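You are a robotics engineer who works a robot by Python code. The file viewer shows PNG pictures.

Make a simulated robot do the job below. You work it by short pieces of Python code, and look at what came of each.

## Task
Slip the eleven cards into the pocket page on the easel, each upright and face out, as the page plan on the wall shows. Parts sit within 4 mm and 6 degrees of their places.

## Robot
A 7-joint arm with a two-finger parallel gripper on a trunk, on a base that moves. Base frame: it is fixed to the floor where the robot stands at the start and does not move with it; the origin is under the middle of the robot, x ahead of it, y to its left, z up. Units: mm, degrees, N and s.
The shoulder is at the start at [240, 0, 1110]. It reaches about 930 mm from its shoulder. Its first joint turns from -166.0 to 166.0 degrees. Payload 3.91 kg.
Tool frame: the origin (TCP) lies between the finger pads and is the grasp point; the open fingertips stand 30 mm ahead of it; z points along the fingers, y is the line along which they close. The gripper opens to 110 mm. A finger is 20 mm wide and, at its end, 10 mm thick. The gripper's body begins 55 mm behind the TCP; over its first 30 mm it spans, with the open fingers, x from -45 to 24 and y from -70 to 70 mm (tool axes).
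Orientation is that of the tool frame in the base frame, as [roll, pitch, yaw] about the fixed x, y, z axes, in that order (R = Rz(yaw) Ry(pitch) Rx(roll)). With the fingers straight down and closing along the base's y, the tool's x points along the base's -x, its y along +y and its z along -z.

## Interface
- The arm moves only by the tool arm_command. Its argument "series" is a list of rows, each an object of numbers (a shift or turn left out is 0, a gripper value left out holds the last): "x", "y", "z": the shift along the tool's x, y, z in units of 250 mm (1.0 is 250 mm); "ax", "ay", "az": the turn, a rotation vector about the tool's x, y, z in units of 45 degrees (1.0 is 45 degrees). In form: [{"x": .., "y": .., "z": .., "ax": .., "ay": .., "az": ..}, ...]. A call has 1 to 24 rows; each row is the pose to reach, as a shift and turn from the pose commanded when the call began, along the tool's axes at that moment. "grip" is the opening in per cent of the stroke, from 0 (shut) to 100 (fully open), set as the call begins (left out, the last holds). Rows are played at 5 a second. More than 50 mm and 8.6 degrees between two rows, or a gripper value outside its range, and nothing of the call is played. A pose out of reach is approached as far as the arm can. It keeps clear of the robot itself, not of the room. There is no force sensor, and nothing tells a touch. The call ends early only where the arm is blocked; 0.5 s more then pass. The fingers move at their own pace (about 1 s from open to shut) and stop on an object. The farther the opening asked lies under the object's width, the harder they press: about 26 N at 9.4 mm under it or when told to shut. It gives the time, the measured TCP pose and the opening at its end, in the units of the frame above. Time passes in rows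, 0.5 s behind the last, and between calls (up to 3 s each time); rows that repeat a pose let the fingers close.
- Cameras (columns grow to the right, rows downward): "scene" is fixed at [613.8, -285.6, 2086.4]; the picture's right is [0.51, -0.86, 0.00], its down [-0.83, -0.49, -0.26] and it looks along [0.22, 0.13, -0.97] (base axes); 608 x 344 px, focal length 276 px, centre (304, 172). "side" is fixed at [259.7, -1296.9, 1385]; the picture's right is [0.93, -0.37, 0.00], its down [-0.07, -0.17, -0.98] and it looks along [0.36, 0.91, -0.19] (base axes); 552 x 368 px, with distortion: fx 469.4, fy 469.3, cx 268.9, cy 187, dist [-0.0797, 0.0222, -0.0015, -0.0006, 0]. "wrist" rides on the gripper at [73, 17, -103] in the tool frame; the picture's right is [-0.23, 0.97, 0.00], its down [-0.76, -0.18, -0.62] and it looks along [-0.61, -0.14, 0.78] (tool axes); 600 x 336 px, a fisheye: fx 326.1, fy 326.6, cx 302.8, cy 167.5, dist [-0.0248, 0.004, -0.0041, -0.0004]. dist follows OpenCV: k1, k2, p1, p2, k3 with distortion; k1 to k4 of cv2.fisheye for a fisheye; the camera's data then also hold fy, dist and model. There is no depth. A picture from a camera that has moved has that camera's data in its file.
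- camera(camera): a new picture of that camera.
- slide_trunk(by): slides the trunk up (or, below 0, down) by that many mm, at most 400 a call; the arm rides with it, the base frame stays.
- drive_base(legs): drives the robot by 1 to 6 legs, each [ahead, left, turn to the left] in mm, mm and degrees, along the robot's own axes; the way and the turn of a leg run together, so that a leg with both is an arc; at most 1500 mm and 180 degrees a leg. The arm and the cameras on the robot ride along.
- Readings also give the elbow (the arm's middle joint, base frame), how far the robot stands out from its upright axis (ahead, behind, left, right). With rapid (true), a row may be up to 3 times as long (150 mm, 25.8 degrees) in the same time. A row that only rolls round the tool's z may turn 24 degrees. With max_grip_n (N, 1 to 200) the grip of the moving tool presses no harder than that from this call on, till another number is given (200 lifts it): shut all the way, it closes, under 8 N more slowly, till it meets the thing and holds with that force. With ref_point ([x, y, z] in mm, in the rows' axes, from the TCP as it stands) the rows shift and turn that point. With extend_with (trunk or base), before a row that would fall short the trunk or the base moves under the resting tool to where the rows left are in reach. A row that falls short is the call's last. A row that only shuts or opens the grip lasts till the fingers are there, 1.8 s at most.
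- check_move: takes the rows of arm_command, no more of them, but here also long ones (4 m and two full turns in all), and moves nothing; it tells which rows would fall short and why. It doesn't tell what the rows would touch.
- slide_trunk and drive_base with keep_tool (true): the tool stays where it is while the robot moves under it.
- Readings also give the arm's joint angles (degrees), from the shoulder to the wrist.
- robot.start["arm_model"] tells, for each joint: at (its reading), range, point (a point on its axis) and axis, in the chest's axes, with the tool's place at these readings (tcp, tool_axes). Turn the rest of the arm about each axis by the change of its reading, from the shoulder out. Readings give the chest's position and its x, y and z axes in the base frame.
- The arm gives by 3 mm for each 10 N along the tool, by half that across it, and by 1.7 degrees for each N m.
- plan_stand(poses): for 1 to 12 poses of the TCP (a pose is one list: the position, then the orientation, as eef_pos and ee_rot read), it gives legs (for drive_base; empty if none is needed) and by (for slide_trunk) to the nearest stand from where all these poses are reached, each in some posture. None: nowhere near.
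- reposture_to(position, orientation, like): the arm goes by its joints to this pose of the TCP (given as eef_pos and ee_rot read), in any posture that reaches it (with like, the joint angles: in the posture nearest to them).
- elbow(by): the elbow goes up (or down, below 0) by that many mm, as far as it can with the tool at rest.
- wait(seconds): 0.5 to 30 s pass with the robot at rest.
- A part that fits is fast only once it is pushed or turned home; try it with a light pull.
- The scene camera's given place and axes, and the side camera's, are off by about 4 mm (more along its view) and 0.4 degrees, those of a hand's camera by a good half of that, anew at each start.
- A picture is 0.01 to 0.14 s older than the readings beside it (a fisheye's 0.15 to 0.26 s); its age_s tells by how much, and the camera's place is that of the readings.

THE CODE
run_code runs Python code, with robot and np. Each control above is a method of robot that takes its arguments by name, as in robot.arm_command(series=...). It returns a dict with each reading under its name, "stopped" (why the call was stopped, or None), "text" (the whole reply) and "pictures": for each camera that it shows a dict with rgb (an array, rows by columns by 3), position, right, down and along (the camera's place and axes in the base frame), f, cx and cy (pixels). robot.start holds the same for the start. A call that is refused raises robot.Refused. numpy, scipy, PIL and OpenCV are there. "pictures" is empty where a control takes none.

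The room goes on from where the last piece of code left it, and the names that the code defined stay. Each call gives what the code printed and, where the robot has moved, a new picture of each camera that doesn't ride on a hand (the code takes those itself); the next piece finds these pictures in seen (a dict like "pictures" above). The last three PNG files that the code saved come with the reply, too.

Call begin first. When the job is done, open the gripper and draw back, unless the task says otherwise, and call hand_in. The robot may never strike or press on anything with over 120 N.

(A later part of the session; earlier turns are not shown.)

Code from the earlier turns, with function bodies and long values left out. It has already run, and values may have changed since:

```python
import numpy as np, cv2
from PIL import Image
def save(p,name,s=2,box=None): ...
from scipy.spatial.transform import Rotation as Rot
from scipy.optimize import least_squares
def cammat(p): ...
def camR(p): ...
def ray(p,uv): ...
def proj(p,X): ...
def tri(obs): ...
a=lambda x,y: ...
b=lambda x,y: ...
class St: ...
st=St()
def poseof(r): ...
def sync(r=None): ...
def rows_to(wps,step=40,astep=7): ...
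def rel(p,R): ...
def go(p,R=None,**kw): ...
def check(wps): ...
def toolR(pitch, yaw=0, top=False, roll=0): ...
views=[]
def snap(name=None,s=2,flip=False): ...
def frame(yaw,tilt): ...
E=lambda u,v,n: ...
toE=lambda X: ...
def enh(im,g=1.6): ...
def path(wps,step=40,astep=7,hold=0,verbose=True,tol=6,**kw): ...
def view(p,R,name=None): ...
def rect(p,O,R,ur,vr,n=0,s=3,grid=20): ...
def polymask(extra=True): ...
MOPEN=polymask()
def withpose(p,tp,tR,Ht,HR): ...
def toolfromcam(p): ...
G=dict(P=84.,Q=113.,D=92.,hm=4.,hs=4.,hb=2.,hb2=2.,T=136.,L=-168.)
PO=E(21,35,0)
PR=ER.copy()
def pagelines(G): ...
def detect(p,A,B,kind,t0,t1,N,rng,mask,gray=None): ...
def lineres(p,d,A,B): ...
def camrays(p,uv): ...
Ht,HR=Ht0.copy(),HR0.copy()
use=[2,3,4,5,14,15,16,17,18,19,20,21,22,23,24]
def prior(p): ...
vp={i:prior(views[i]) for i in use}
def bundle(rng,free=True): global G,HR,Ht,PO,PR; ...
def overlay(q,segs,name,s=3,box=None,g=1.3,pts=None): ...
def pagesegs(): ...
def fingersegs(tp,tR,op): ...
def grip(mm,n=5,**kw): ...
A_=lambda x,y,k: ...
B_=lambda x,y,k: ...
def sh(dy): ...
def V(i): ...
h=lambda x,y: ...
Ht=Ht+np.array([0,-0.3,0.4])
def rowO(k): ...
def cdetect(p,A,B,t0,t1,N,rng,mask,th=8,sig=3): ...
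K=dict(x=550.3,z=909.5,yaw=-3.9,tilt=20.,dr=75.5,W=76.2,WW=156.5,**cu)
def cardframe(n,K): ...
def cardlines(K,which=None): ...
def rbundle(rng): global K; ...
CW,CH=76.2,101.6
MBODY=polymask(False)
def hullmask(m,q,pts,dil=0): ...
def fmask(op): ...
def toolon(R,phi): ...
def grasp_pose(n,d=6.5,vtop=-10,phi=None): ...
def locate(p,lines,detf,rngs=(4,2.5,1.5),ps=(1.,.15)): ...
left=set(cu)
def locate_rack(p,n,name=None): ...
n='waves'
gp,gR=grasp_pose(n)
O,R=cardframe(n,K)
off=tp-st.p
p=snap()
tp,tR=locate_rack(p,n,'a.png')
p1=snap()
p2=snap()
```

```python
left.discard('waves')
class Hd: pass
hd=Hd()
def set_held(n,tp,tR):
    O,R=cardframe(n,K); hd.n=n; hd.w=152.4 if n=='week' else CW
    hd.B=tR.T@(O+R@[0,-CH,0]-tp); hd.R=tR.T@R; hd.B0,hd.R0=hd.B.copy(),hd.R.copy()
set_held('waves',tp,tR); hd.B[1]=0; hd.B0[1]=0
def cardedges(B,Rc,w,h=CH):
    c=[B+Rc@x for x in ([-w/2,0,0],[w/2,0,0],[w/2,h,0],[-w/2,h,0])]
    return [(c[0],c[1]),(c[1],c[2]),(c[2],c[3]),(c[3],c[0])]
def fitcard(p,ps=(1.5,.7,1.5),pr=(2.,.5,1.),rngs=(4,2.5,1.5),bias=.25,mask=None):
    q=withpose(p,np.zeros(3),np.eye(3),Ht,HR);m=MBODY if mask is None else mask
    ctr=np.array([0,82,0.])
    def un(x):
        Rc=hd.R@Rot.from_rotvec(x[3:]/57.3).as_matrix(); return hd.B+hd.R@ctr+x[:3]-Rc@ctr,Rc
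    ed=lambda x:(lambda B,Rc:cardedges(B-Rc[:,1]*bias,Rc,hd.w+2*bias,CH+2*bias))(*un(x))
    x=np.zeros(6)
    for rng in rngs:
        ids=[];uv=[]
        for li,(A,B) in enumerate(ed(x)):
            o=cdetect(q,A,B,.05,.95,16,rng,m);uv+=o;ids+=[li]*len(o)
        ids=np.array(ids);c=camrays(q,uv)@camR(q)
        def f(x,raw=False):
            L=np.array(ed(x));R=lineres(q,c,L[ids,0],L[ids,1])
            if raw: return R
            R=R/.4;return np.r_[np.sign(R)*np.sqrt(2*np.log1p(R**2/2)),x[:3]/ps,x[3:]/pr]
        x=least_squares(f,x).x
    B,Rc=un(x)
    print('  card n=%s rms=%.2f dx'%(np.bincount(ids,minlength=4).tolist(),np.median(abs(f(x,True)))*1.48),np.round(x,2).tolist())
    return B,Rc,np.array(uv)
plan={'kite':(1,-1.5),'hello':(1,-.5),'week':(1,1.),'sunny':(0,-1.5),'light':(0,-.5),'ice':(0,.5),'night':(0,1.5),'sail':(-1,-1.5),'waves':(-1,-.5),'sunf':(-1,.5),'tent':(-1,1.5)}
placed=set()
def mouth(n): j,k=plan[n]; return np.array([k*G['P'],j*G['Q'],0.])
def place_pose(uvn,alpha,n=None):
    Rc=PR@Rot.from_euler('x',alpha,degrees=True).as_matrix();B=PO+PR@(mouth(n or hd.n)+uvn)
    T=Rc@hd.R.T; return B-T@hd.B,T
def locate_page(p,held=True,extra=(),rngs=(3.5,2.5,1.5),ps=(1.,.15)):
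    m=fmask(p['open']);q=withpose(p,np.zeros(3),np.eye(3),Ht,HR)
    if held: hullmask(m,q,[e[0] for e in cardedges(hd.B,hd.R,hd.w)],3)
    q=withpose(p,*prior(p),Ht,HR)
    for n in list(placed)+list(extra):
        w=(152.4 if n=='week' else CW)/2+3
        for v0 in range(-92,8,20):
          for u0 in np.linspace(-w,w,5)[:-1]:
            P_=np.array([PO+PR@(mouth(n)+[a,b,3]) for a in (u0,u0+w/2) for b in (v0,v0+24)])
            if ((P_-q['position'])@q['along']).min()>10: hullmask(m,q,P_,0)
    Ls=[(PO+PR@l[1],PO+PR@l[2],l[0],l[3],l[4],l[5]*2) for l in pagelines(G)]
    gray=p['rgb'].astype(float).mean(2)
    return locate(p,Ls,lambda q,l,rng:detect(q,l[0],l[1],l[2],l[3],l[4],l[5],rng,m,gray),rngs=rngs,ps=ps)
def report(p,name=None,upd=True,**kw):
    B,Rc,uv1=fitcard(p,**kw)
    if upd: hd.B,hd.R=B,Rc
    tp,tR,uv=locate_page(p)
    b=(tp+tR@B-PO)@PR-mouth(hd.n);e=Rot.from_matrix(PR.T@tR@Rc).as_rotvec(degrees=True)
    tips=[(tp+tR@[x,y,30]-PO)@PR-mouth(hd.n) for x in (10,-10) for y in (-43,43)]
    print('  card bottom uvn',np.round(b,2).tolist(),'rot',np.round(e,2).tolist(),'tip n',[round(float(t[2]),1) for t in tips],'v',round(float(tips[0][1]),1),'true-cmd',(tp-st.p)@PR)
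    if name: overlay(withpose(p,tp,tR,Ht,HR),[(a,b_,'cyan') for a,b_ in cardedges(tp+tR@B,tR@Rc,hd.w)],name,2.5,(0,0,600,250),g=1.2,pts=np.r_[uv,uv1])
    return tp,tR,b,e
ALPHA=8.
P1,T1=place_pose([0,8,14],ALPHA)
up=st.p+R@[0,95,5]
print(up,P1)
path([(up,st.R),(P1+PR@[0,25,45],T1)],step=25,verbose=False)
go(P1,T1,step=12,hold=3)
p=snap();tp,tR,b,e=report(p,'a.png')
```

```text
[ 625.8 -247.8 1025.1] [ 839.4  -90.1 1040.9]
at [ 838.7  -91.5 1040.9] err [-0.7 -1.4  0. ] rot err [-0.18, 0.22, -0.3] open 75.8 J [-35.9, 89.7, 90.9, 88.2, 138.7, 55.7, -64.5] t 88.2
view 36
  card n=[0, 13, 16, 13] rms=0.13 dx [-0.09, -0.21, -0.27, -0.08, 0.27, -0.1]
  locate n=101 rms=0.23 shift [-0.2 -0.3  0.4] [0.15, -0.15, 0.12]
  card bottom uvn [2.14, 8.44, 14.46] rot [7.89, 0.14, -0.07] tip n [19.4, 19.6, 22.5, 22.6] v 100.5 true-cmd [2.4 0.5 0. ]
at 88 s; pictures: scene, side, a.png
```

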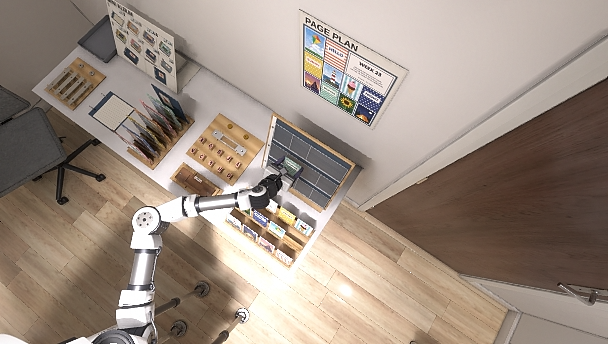

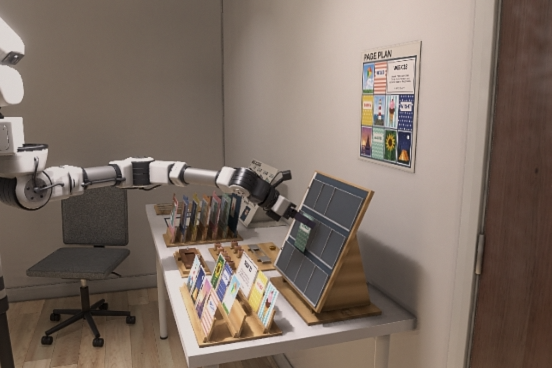

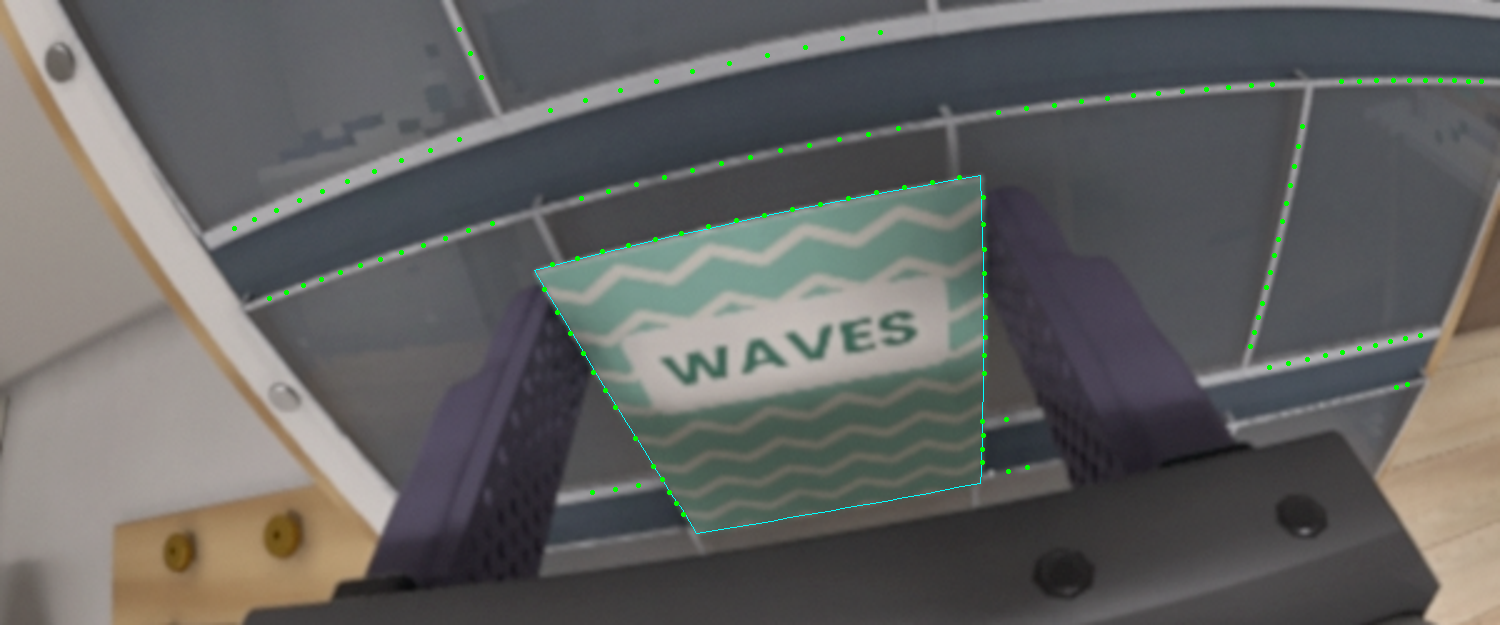

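```python
cdetect.__defaults__=(4,3)
cur=dict(b=b,e=e)
def cardgo(uvn,alpha=None,rot=True,**kw):
    # move so that the card's lower edge goes from its last measured place to uvn (page axes, from the mouth centre)
    b,e=cur['b'],cur['e'];alpha=e[0] if alpha is None else alpha
    et=np.array([alpha,0,0]) if rot else np.array([alpha,e[1],e[2]])
    dR=PR@(Rot.from_rotvec(et,degrees=True)*Rot.from_rotvec(e,degrees=True).inv()).as_matrix()@PR.T
    Bw=st.p+st.R@hd.B+PR@(np.array(uvn,float)-b);T=dR@st.R
    cur['b'],cur['e']=np.array(uvn,float),et
    return go(Bw-T@hd.B,T,**kw)
def look(name='a.png',zoom='b.png',**kw):
    p=snap();tp,tR,b,e=report(p,name,**kw);cur['b'],cur['e']=b,e
    if zoom:
        im=p['rgb'][150:235,255:420].astype(float);im=np.clip(im/np.percentile(im,99.5),0,1)*255
        save(im.astype(np.uint8),zoom,8)
    return p
cardgo([0,6,6],ALPHA,step=4,hold=3);p=look()
```

```text
at [ 845.9  -90.6 1035.9] err [-0.1 -2.3  0.8] rot err [-0.06, 0.32, -0.1] open 75.8 J [-35.4, 89.2, 91.2, 86.5, 138.8, 54.7, -63.9] t 89.5
view 37
  card n=[0, 16, 16, 15] rms=0.13 dx [-0.04, 0.01, 0.01, -0.04, 0.02, -0.0]
  locate n=97 rms=0.27 shift [-0.2  0.2 -0.5] [0.11, -0.18, 0.13]
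  card bottom uvn [-1.01, 5.91, 6.3] rot [7.83, 0.26, -0.08] tip n [11.3, 11.2, 14.3, 14.3] v 98.0 true-cmd [1.6 0.6 0.1]
at 90 s; pictures: scene, side, a.png, b.png
```

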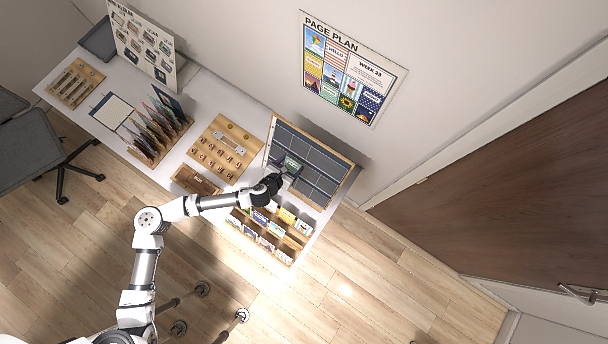

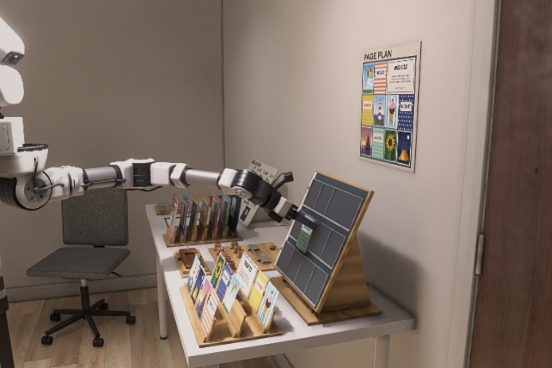

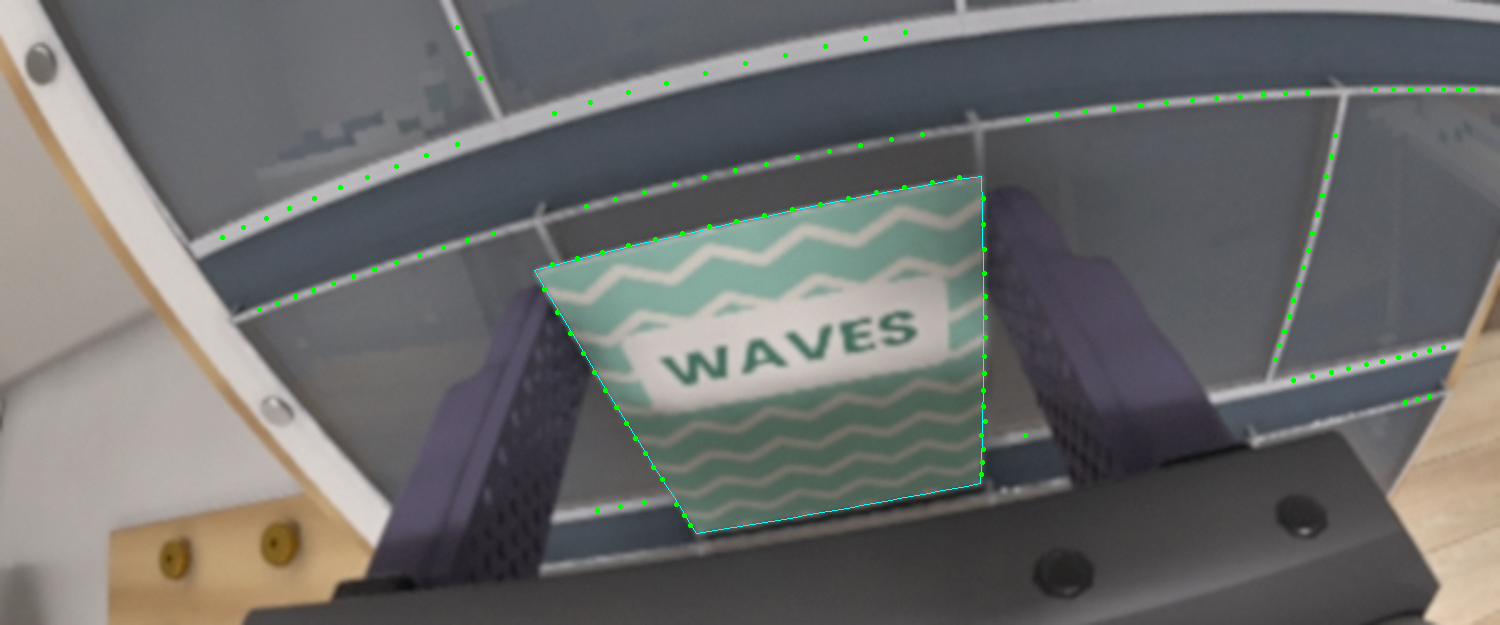

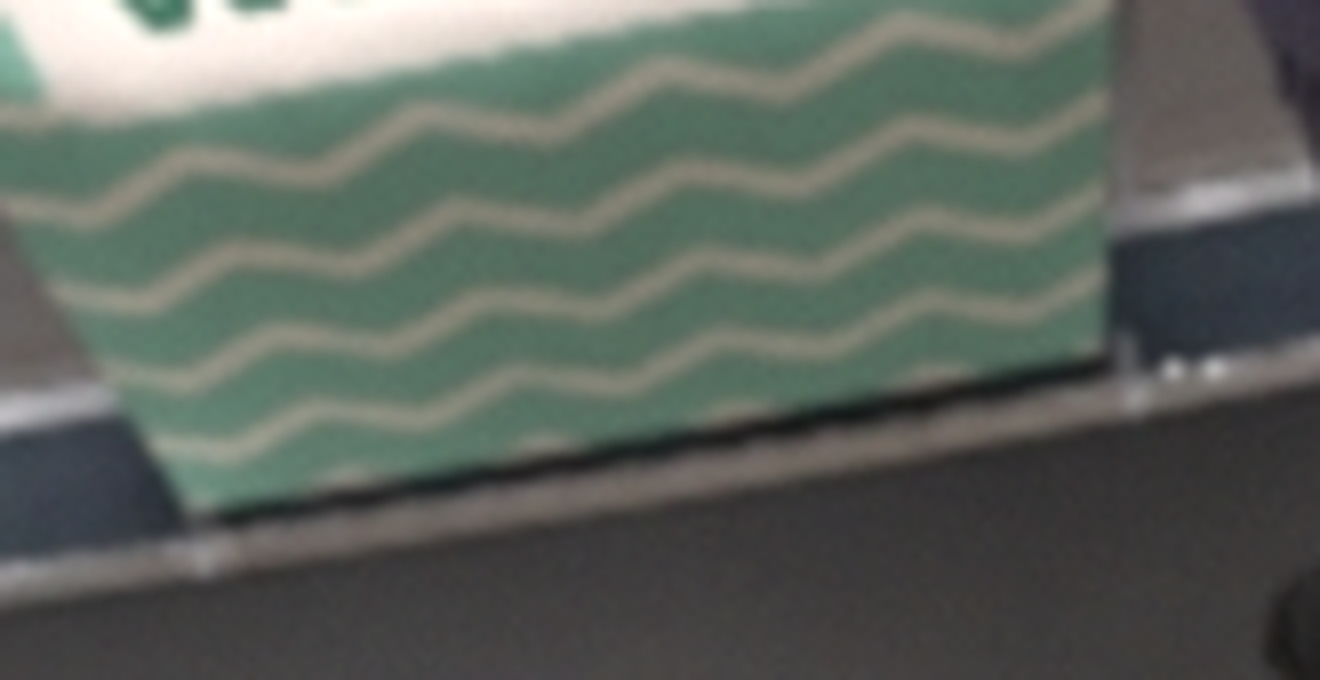

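```python
q=V(37) if 37 in vp else None
Image.fromarray(np.hstack([rect(V(15),PO,PR,(-200,-140),(-60,60),n=1,s=8,grid=5),rect(V(18),PO,PR,(140,200),(-50,70),n=1,s=8,grid=5)])).save('a.png')
def fitline(u0,n0,kind,v0=-190,v1=120):
    x=np.array([u0,n0],float)
    for rng in (2.5,1.5):
        ob=[]
        for i in use:
            q=V(i);A,B=PO+PR@[x[0],v0,x[1]],PO+PR@[x[0],v1,x[1]]
            o=cdetect(q,A,B,0,1,40,rng,MOPEN,th=6)
            if len(o)>3: ob.append((q,np.atleast_2d(ray(q,o))))
        f=lambda x:np.concatenate([lineres(q,d,PO+PR@[x[0],v0,x[1]],PO+PR@[x[0],v1,x[1]]) for q,d in ob])
        s=least_squares(f,x,loss='cauchy',f_scale=.4);x=s.x
    print(np.round(x,2).tolist(),len(s.fun),np.median(abs(s.fun))*1.48)
    return x
for u0 in (-187,-180.5,163,170): fitline(u0,0,'edge')
```

```text
[-188.24, -0.86] 236 0.2695492383509408
[-180.45, 1.16] 251 0.27401994773861643
[163.1, 0.86] 166 0.9081542213563397
[172.33, -1.04] 172 0.28049627955857603
at 90 s; pictures: a.png
```

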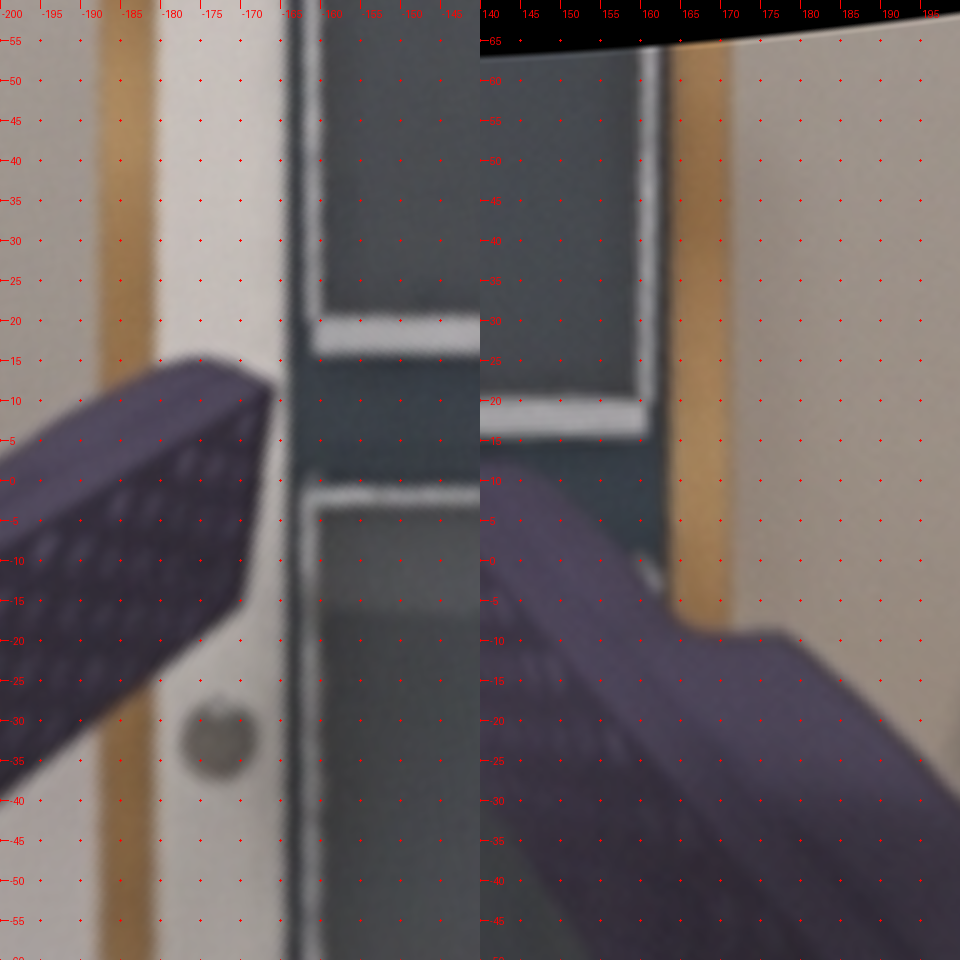

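```python
SIDE=[(-188.24,-.86),(-180.45,1.16),(172.33,-1.04)]
def locate_page(p,held=True,extra=(),rngs=(3.5,2.5,1.5),ps=(1.2,.2)):
    m=fmask(p['open']);q=withpose(p,np.zeros(3),np.eye(3),Ht,HR)
    if held: hullmask(m,q,[e[0] for e in cardedges(hd.B,hd.R,hd.w)],1)
    q=withpose(p,*prior(p),Ht,HR)
    for n in list(placed)+list(extra):
        w=(152.4 if n=='week' else CW)/2+1
        for v0 in range(-88,8,20):
          for u0 in np.linspace(-w,w,5)[:-1]:
            P_=np.array([PO+PR@(mouth(n)+[a,b,3]) for a in (u0,u0+w/2) for b in (v0,v0+23)])
            if ((P_-q['position'])@q['along']).min()>10: hullmask(m,q,P_,0)
    Ls=[]
    for l in pagelines(G):
        vert=abs(l[1][0]-l[2][0])<1
        Ls.append((PO+PR@l[1],PO+PR@l[2],l[0],.05 if vert else l[3],l[4],26 if vert else int(l[5]*1.5)))
    for u,n in SIDE: Ls.append((PO+PR@[u,-195,n],PO+PR@[u,125,n],'c',0,1,40))
    gray=p['rgb'].astype(float).mean(2)
    return locate(p,Ls,lambda q,l,rng:cdetect(q,l[0],l[1],l[3],l[4],l[5],rng,m,6) if l[2]=='c' else detect(q,l[0],l[1],l[2],l[3],l[4],l[5],rng,m,gray),rngs=rngs,ps=ps)
sp=st.p.copy()
for i in (36,37):
    st.p=views[i]['cp'];tp,tR,b,e=report(views[i],'a.png',upd=False)
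st.p=sp;cur['b'],cur['e']=b,e
def zoommouth(p,tp,tR,name):
    q=withpose(p,tp,tR,Ht,HR);m=mouth(hd.n);w=(hd.w+4)/2
    q['rgb']=(np.clip(p['rgb']/np.percentile(p['rgb'][165:230,255:420],99.5),0,1)*255).astype(np.uint8)
    S=[(PO+PR@(m+[s*w,0,1.1]),PO+PR@(m+[s*w,0,6.2])) for s in (-1,1)]+[(PO+PR@(m+[s*w,0,6.2]),PO+PR@(m+[s*w,-12,5.8])) for s in (-1,1)]
    S+=[(a,b_,'cyan') for a,b_ in cardedges(tp+tR@hd.B,tR@hd.R,hd.w)]
    overlay(q,S,name,8,(255,165,420,235),g=1)
zoommouth(views[37],tp,tR,'b.png')
```

```text
card n=[0, 14, 16, 15] rms=0.12 dx [0.04, -0.0, -0.0, 0.07, 0.03, -0.01]
  locate n=144 rms=0.14 shift [ 0.1 -0.2  0. ] [0.03, -0.13, 0.04]
  card bottom uvn [2.21, 8.21, 14.07] rot [7.9, 0.06, 0.01] tip n [19.0, 19.3, 22.0, 22.4] v 100.2 true-cmd [ 2.3  0.3 -0.4]
  card n=[0, 16, 16, 15] rms=0.13 dx [-0.0, 0.0, 0.0, -0.0, 0.0, -0.0]
  locate n=132 rms=0.12 shift [ 0.1  0.3 -1. ] [-0.08, -0.14, 0.02]
  card bottom uvn [-0.88, 5.57, 5.87] rot [7.8, 0.09, 0.06] tip n [10.7, 10.9, 13.7, 14.0] v 97.6 true-cmd [ 1.5  0.2 -0.4]
at 90 s; pictures: a.png, b.png
```

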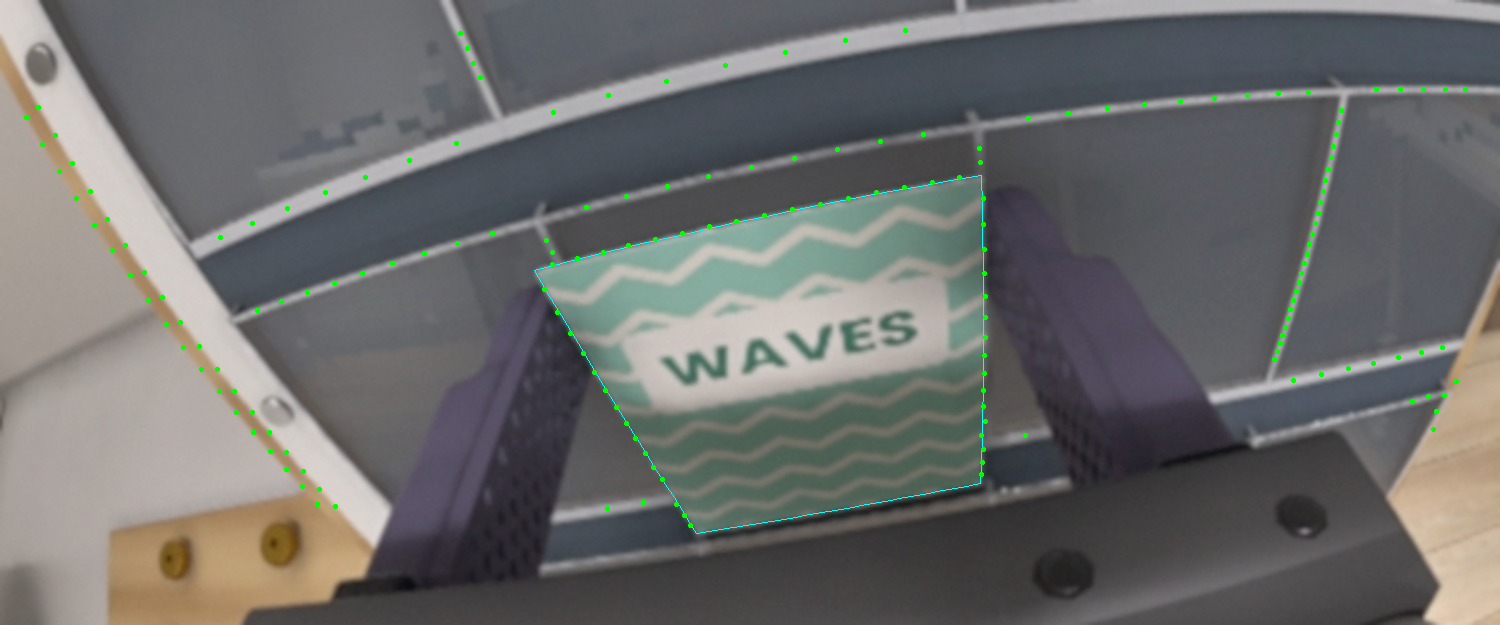

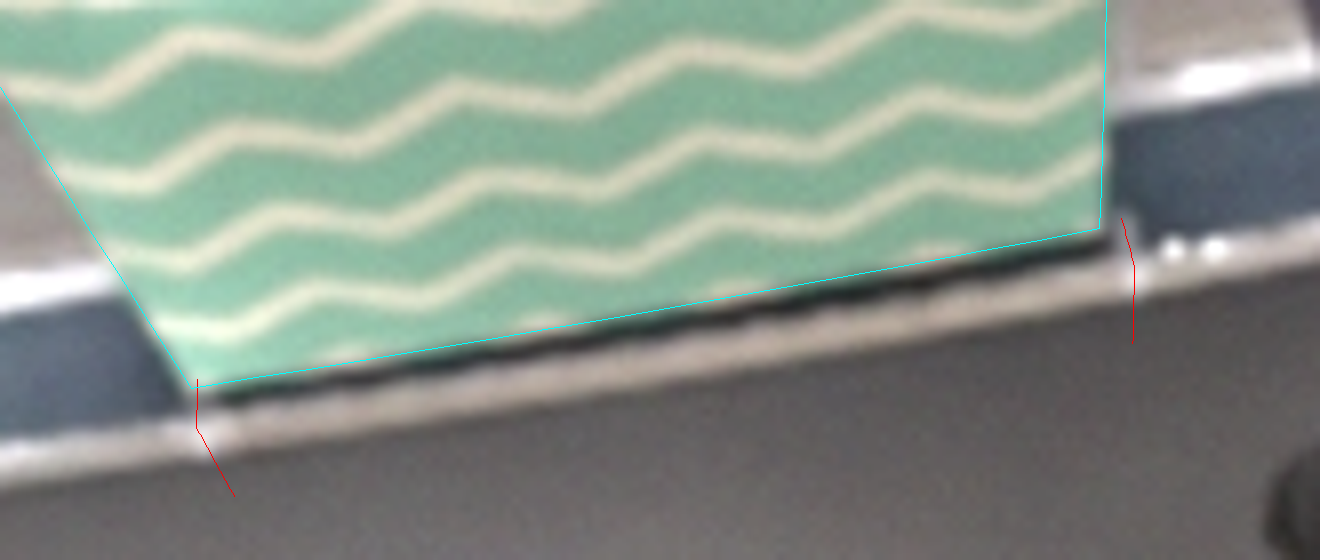

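```python
def look(name='a.png',zoom='b.png',**kw):
    p=snap();tp,tR,b,e=report(p,name,**kw);cur['b'],cur['e']=b,e;cur['tp'],cur['tR']=tp,tR
    if zoom: zoommouth(p,tp,tR,zoom)
    return p
st.last=robot.wait(seconds=1);p=look(None,None)
cardgo([0,3.5,2.8],ALPHA,step=2,hold=4);p=look()
```

```text
view 38
  card n=[0, 16, 16, 15] rms=0.21 dx [0.01, 0.01, -0.0, 0.04, 0.01, -0.04]
  locate n=134 rms=0.13 shift [ 0.2  0.2 -0.6] [-0.1, -0.15, 0.04]
  card bottom uvn [-0.73, 6.04, 6.0] rot [7.86, 0.07, 0.02] tip n [10.8, 11.2, 13.9, 14.2] v 98.1 true-cmd [ 1.6  0.7 -0.2]
at [ 847.9  -90.5 1030.6] err [ 0.4 -1.4 -0.9] rot err [-0.2, -0.23, 0.0] open 75.8 J [-35.4, 88.5, 91.4, 86.5, 140.4, 54.1, -64.7] t 92.0
view 39
  card n=[0, 15, 16, 15] rms=0.16 dx [-0.04, -0.02, 0.03, -0.12, -0.06, 0.08]
  locate n=134 rms=0.10 shift [-0.3 -0.1  0.4] [-0.05, -0.14, -0.02]
  card bottom uvn [-0.26, 2.54, 1.92] rot [8.44, -0.06, 0.21] tip n [7.7, 8.1, 10.5, 10.9] v 94.5 true-cmd [ 1.1 -0.6 -0.4]
at 92 s; pictures: scene, side, a.png, b.png
```

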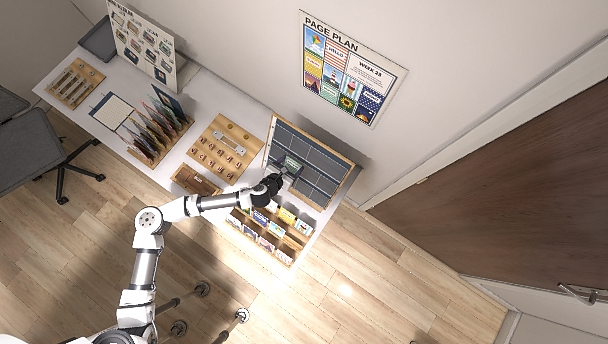

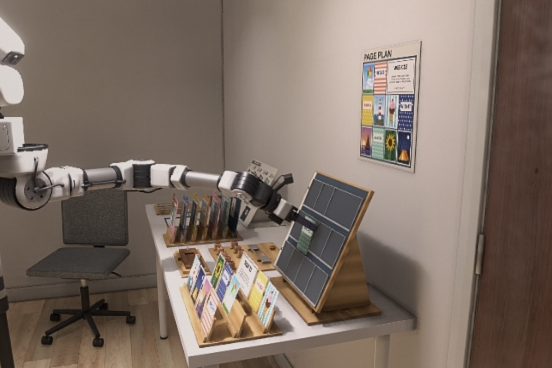

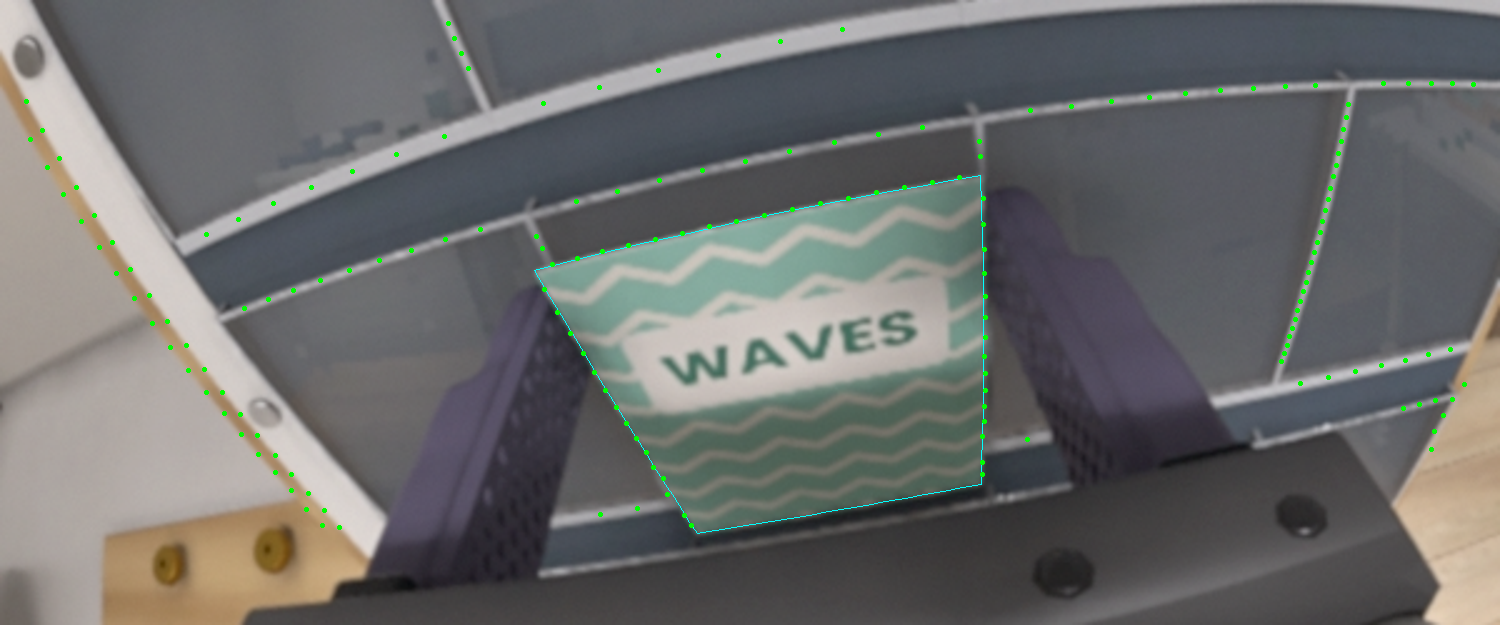

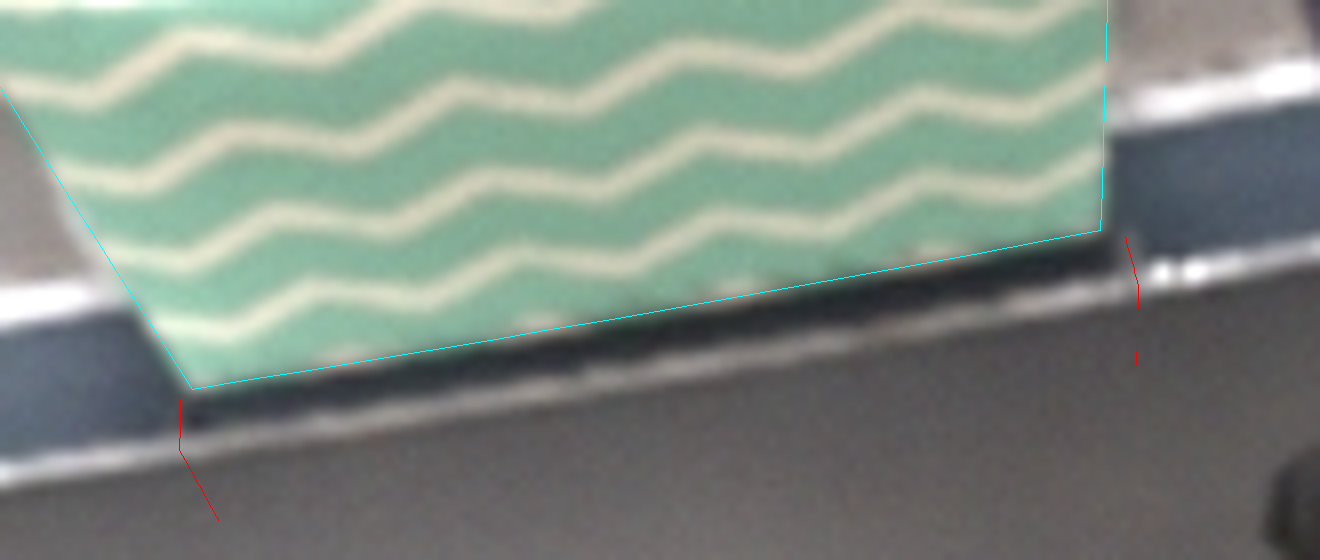

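```python
cardgo([0,-4,2.3],8.2,rot=False,step=1.5,hold=3);p=look()
```

```text
at [ 844.7  -91.3 1025.1] err [-0.1 -2.1 -0.6] rot err [0.0, 0.31, 0.05] open 75.8 J [-35.5, 88.3, 91.6, 86.8, 140.1, 54.6, -64.5] t 93.7
view 40
  card n=[0, 15, 16, 16] rms=0.15 dx [0.06, 0.04, -0.07, 0.19, 0.08, -0.09]
  locate n=130 rms=0.10 shift [0.3 0.7 1.3] [-0.03, -0.17, -0.07]
  card bottom uvn [-0.12, -3.08, 3.19] rot [7.92, 0.1, -0.0] tip n [8.1, 8.4, 11.2, 11.4] v 88.9 true-cmd [1.3 0.5 0. ]
at 94 s; pictures: scene, side, a.png, b.png
```

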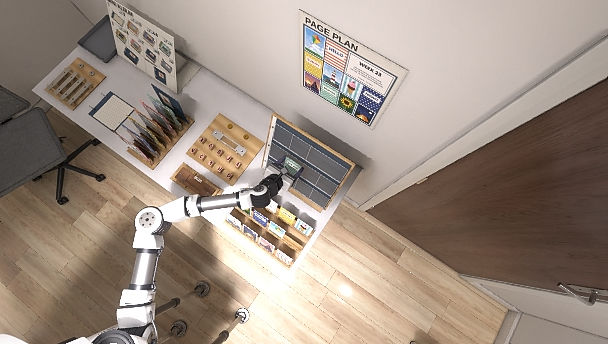

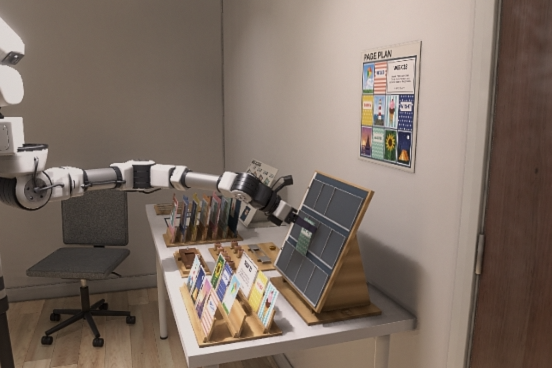

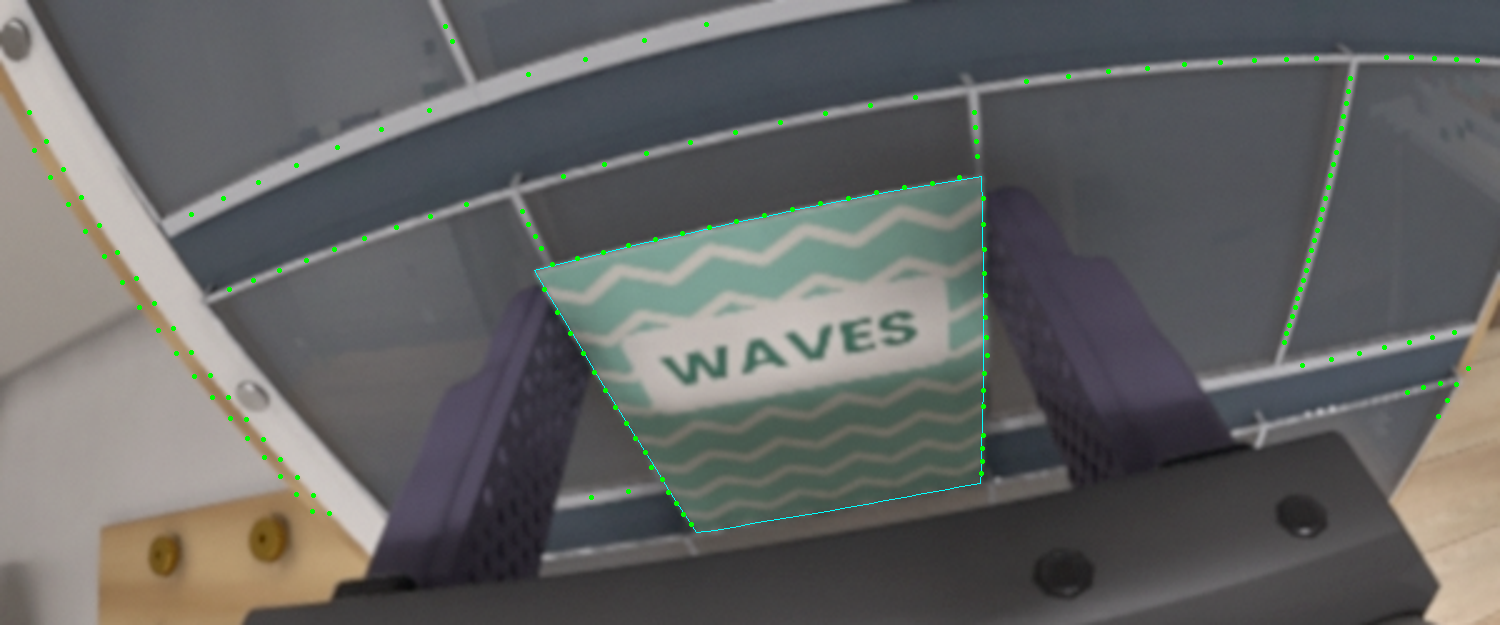

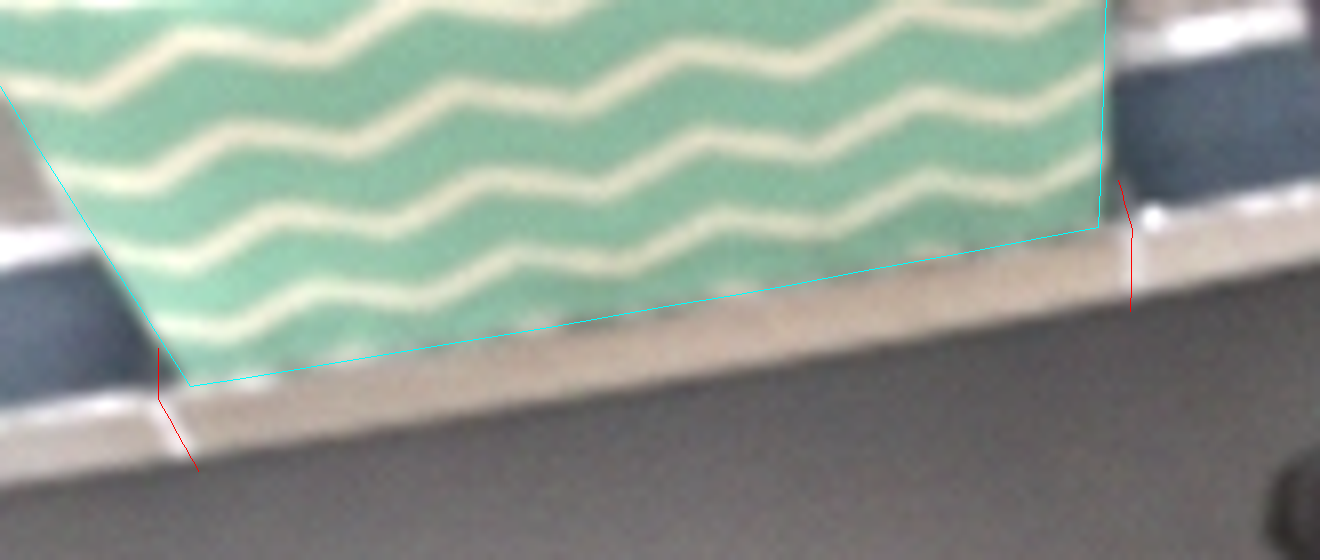

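```python
cardgo([0,-20,2.3],7.6,rot=False,step=2.5,hold=3);p=look()
```

```text
at [ 839.5  -89.8 1010.4] err [ 0.5 -0.9  0.5] rot err [-0.02, -0.01, 0.05] open 75.8 J [-36.1, 86.8, 92.4, 88.1, 142.3, 54.6, -65.8] t 95.8
view 41
  card n=[0, 16, 16, 16] rms=0.14 dx [0.0, -0.01, 0.02, 0.01, 0.01, -0.0]
  locate n=126 rms=0.14 shift [ 0.3 -0.1 -0. ] [-0.06, -0.08, -0.05]
  card bottom uvn [-0.18, -19.82, 1.87] rot [7.89, 0.14, -0.01] tip n [6.8, 7.0, 9.8, 10.1] v 72.2 true-cmd [1.1 0.5 0. ]
at 96 s; pictures: scene, side, a.png, b.png
```

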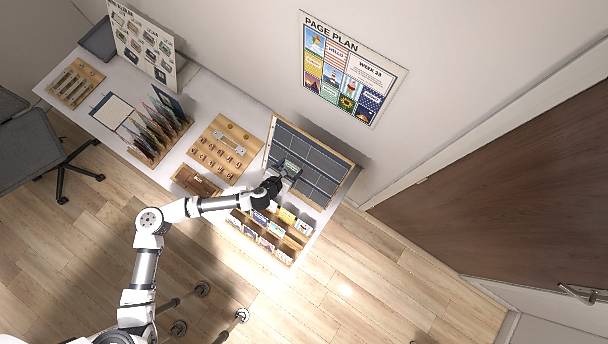

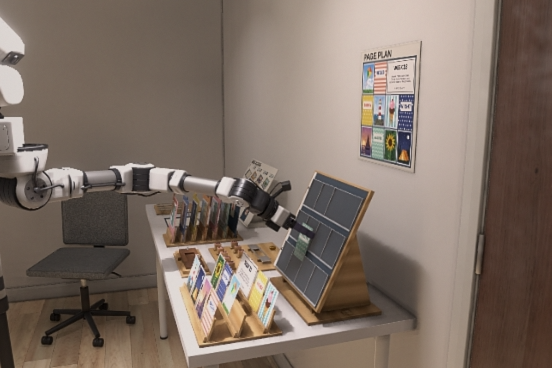

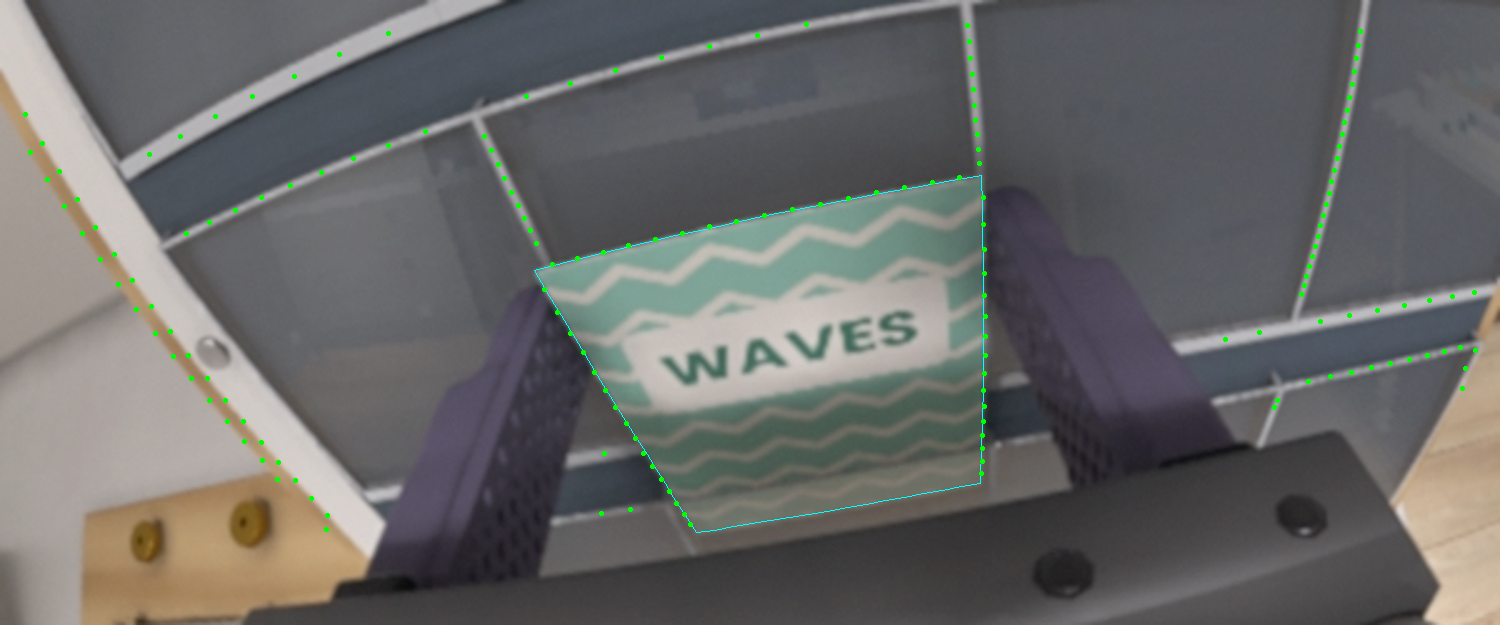

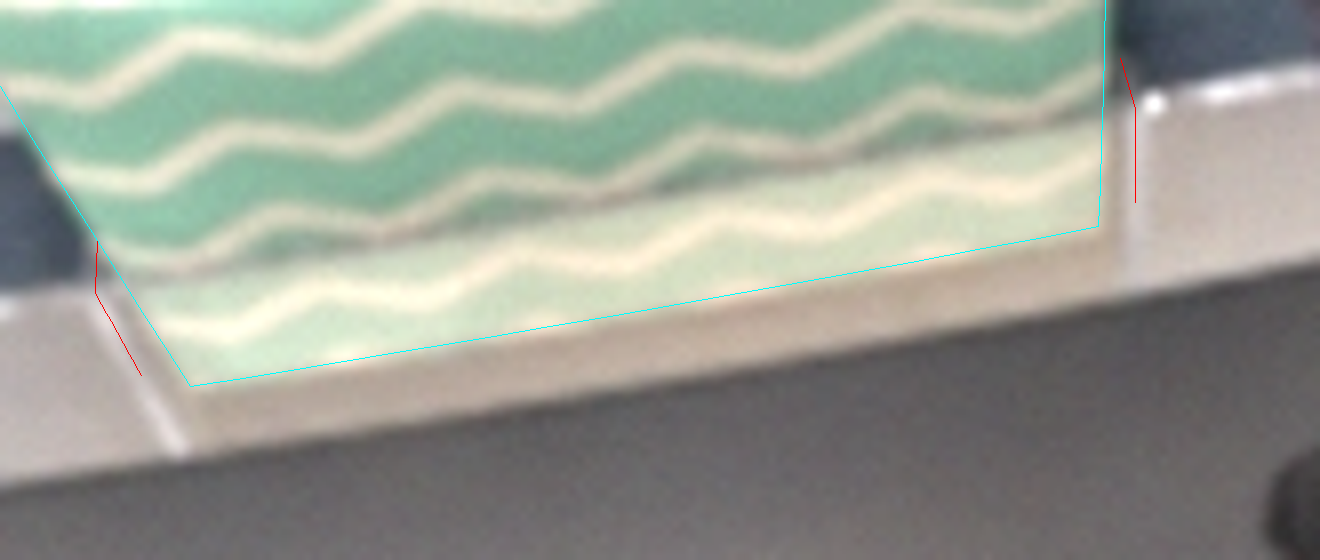

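```python
grip(84,n=6);p1=snap()
go(st.p+PR@[0,-10,70],toolR(25,-3.9,True),step=15,hold=3);p2=snap()
save(p1['rgb'][:250],'a.png',2)
def pagepic(p,name,ur=(-195,180),vr=(-210,140),s=3,extra=()):
    tp,tR,_=locate_page(p,held=False,extra=extra)
    Image.fromarray(enh(rect(withpose(p,tp,tR,Ht,HR),PO,PR,ur,vr,n=2,s=s,grid=10),1.2)).save(name)
pagepic(p2,'b.png',(-170,90),(-210,-60),5,extra=['waves'])
```

```text
opening 83.8 None
view 42
at [ 770.2  -84.3 1031.3] err [-1.3  0.   0.9] rot err [0.01, 0.2, -0.0] open 83.8 J [-45.3, 84.8, 92.8, 107.3, 157.5, 60.8, -76.3] t 99.3
view 43
  locate n=148 rms=0.15 shift [-0.1 -0.2  0.5] [0.1, -0.26, -0.01]
at 99 s; pictures: scene, side, a.png, b.png
```

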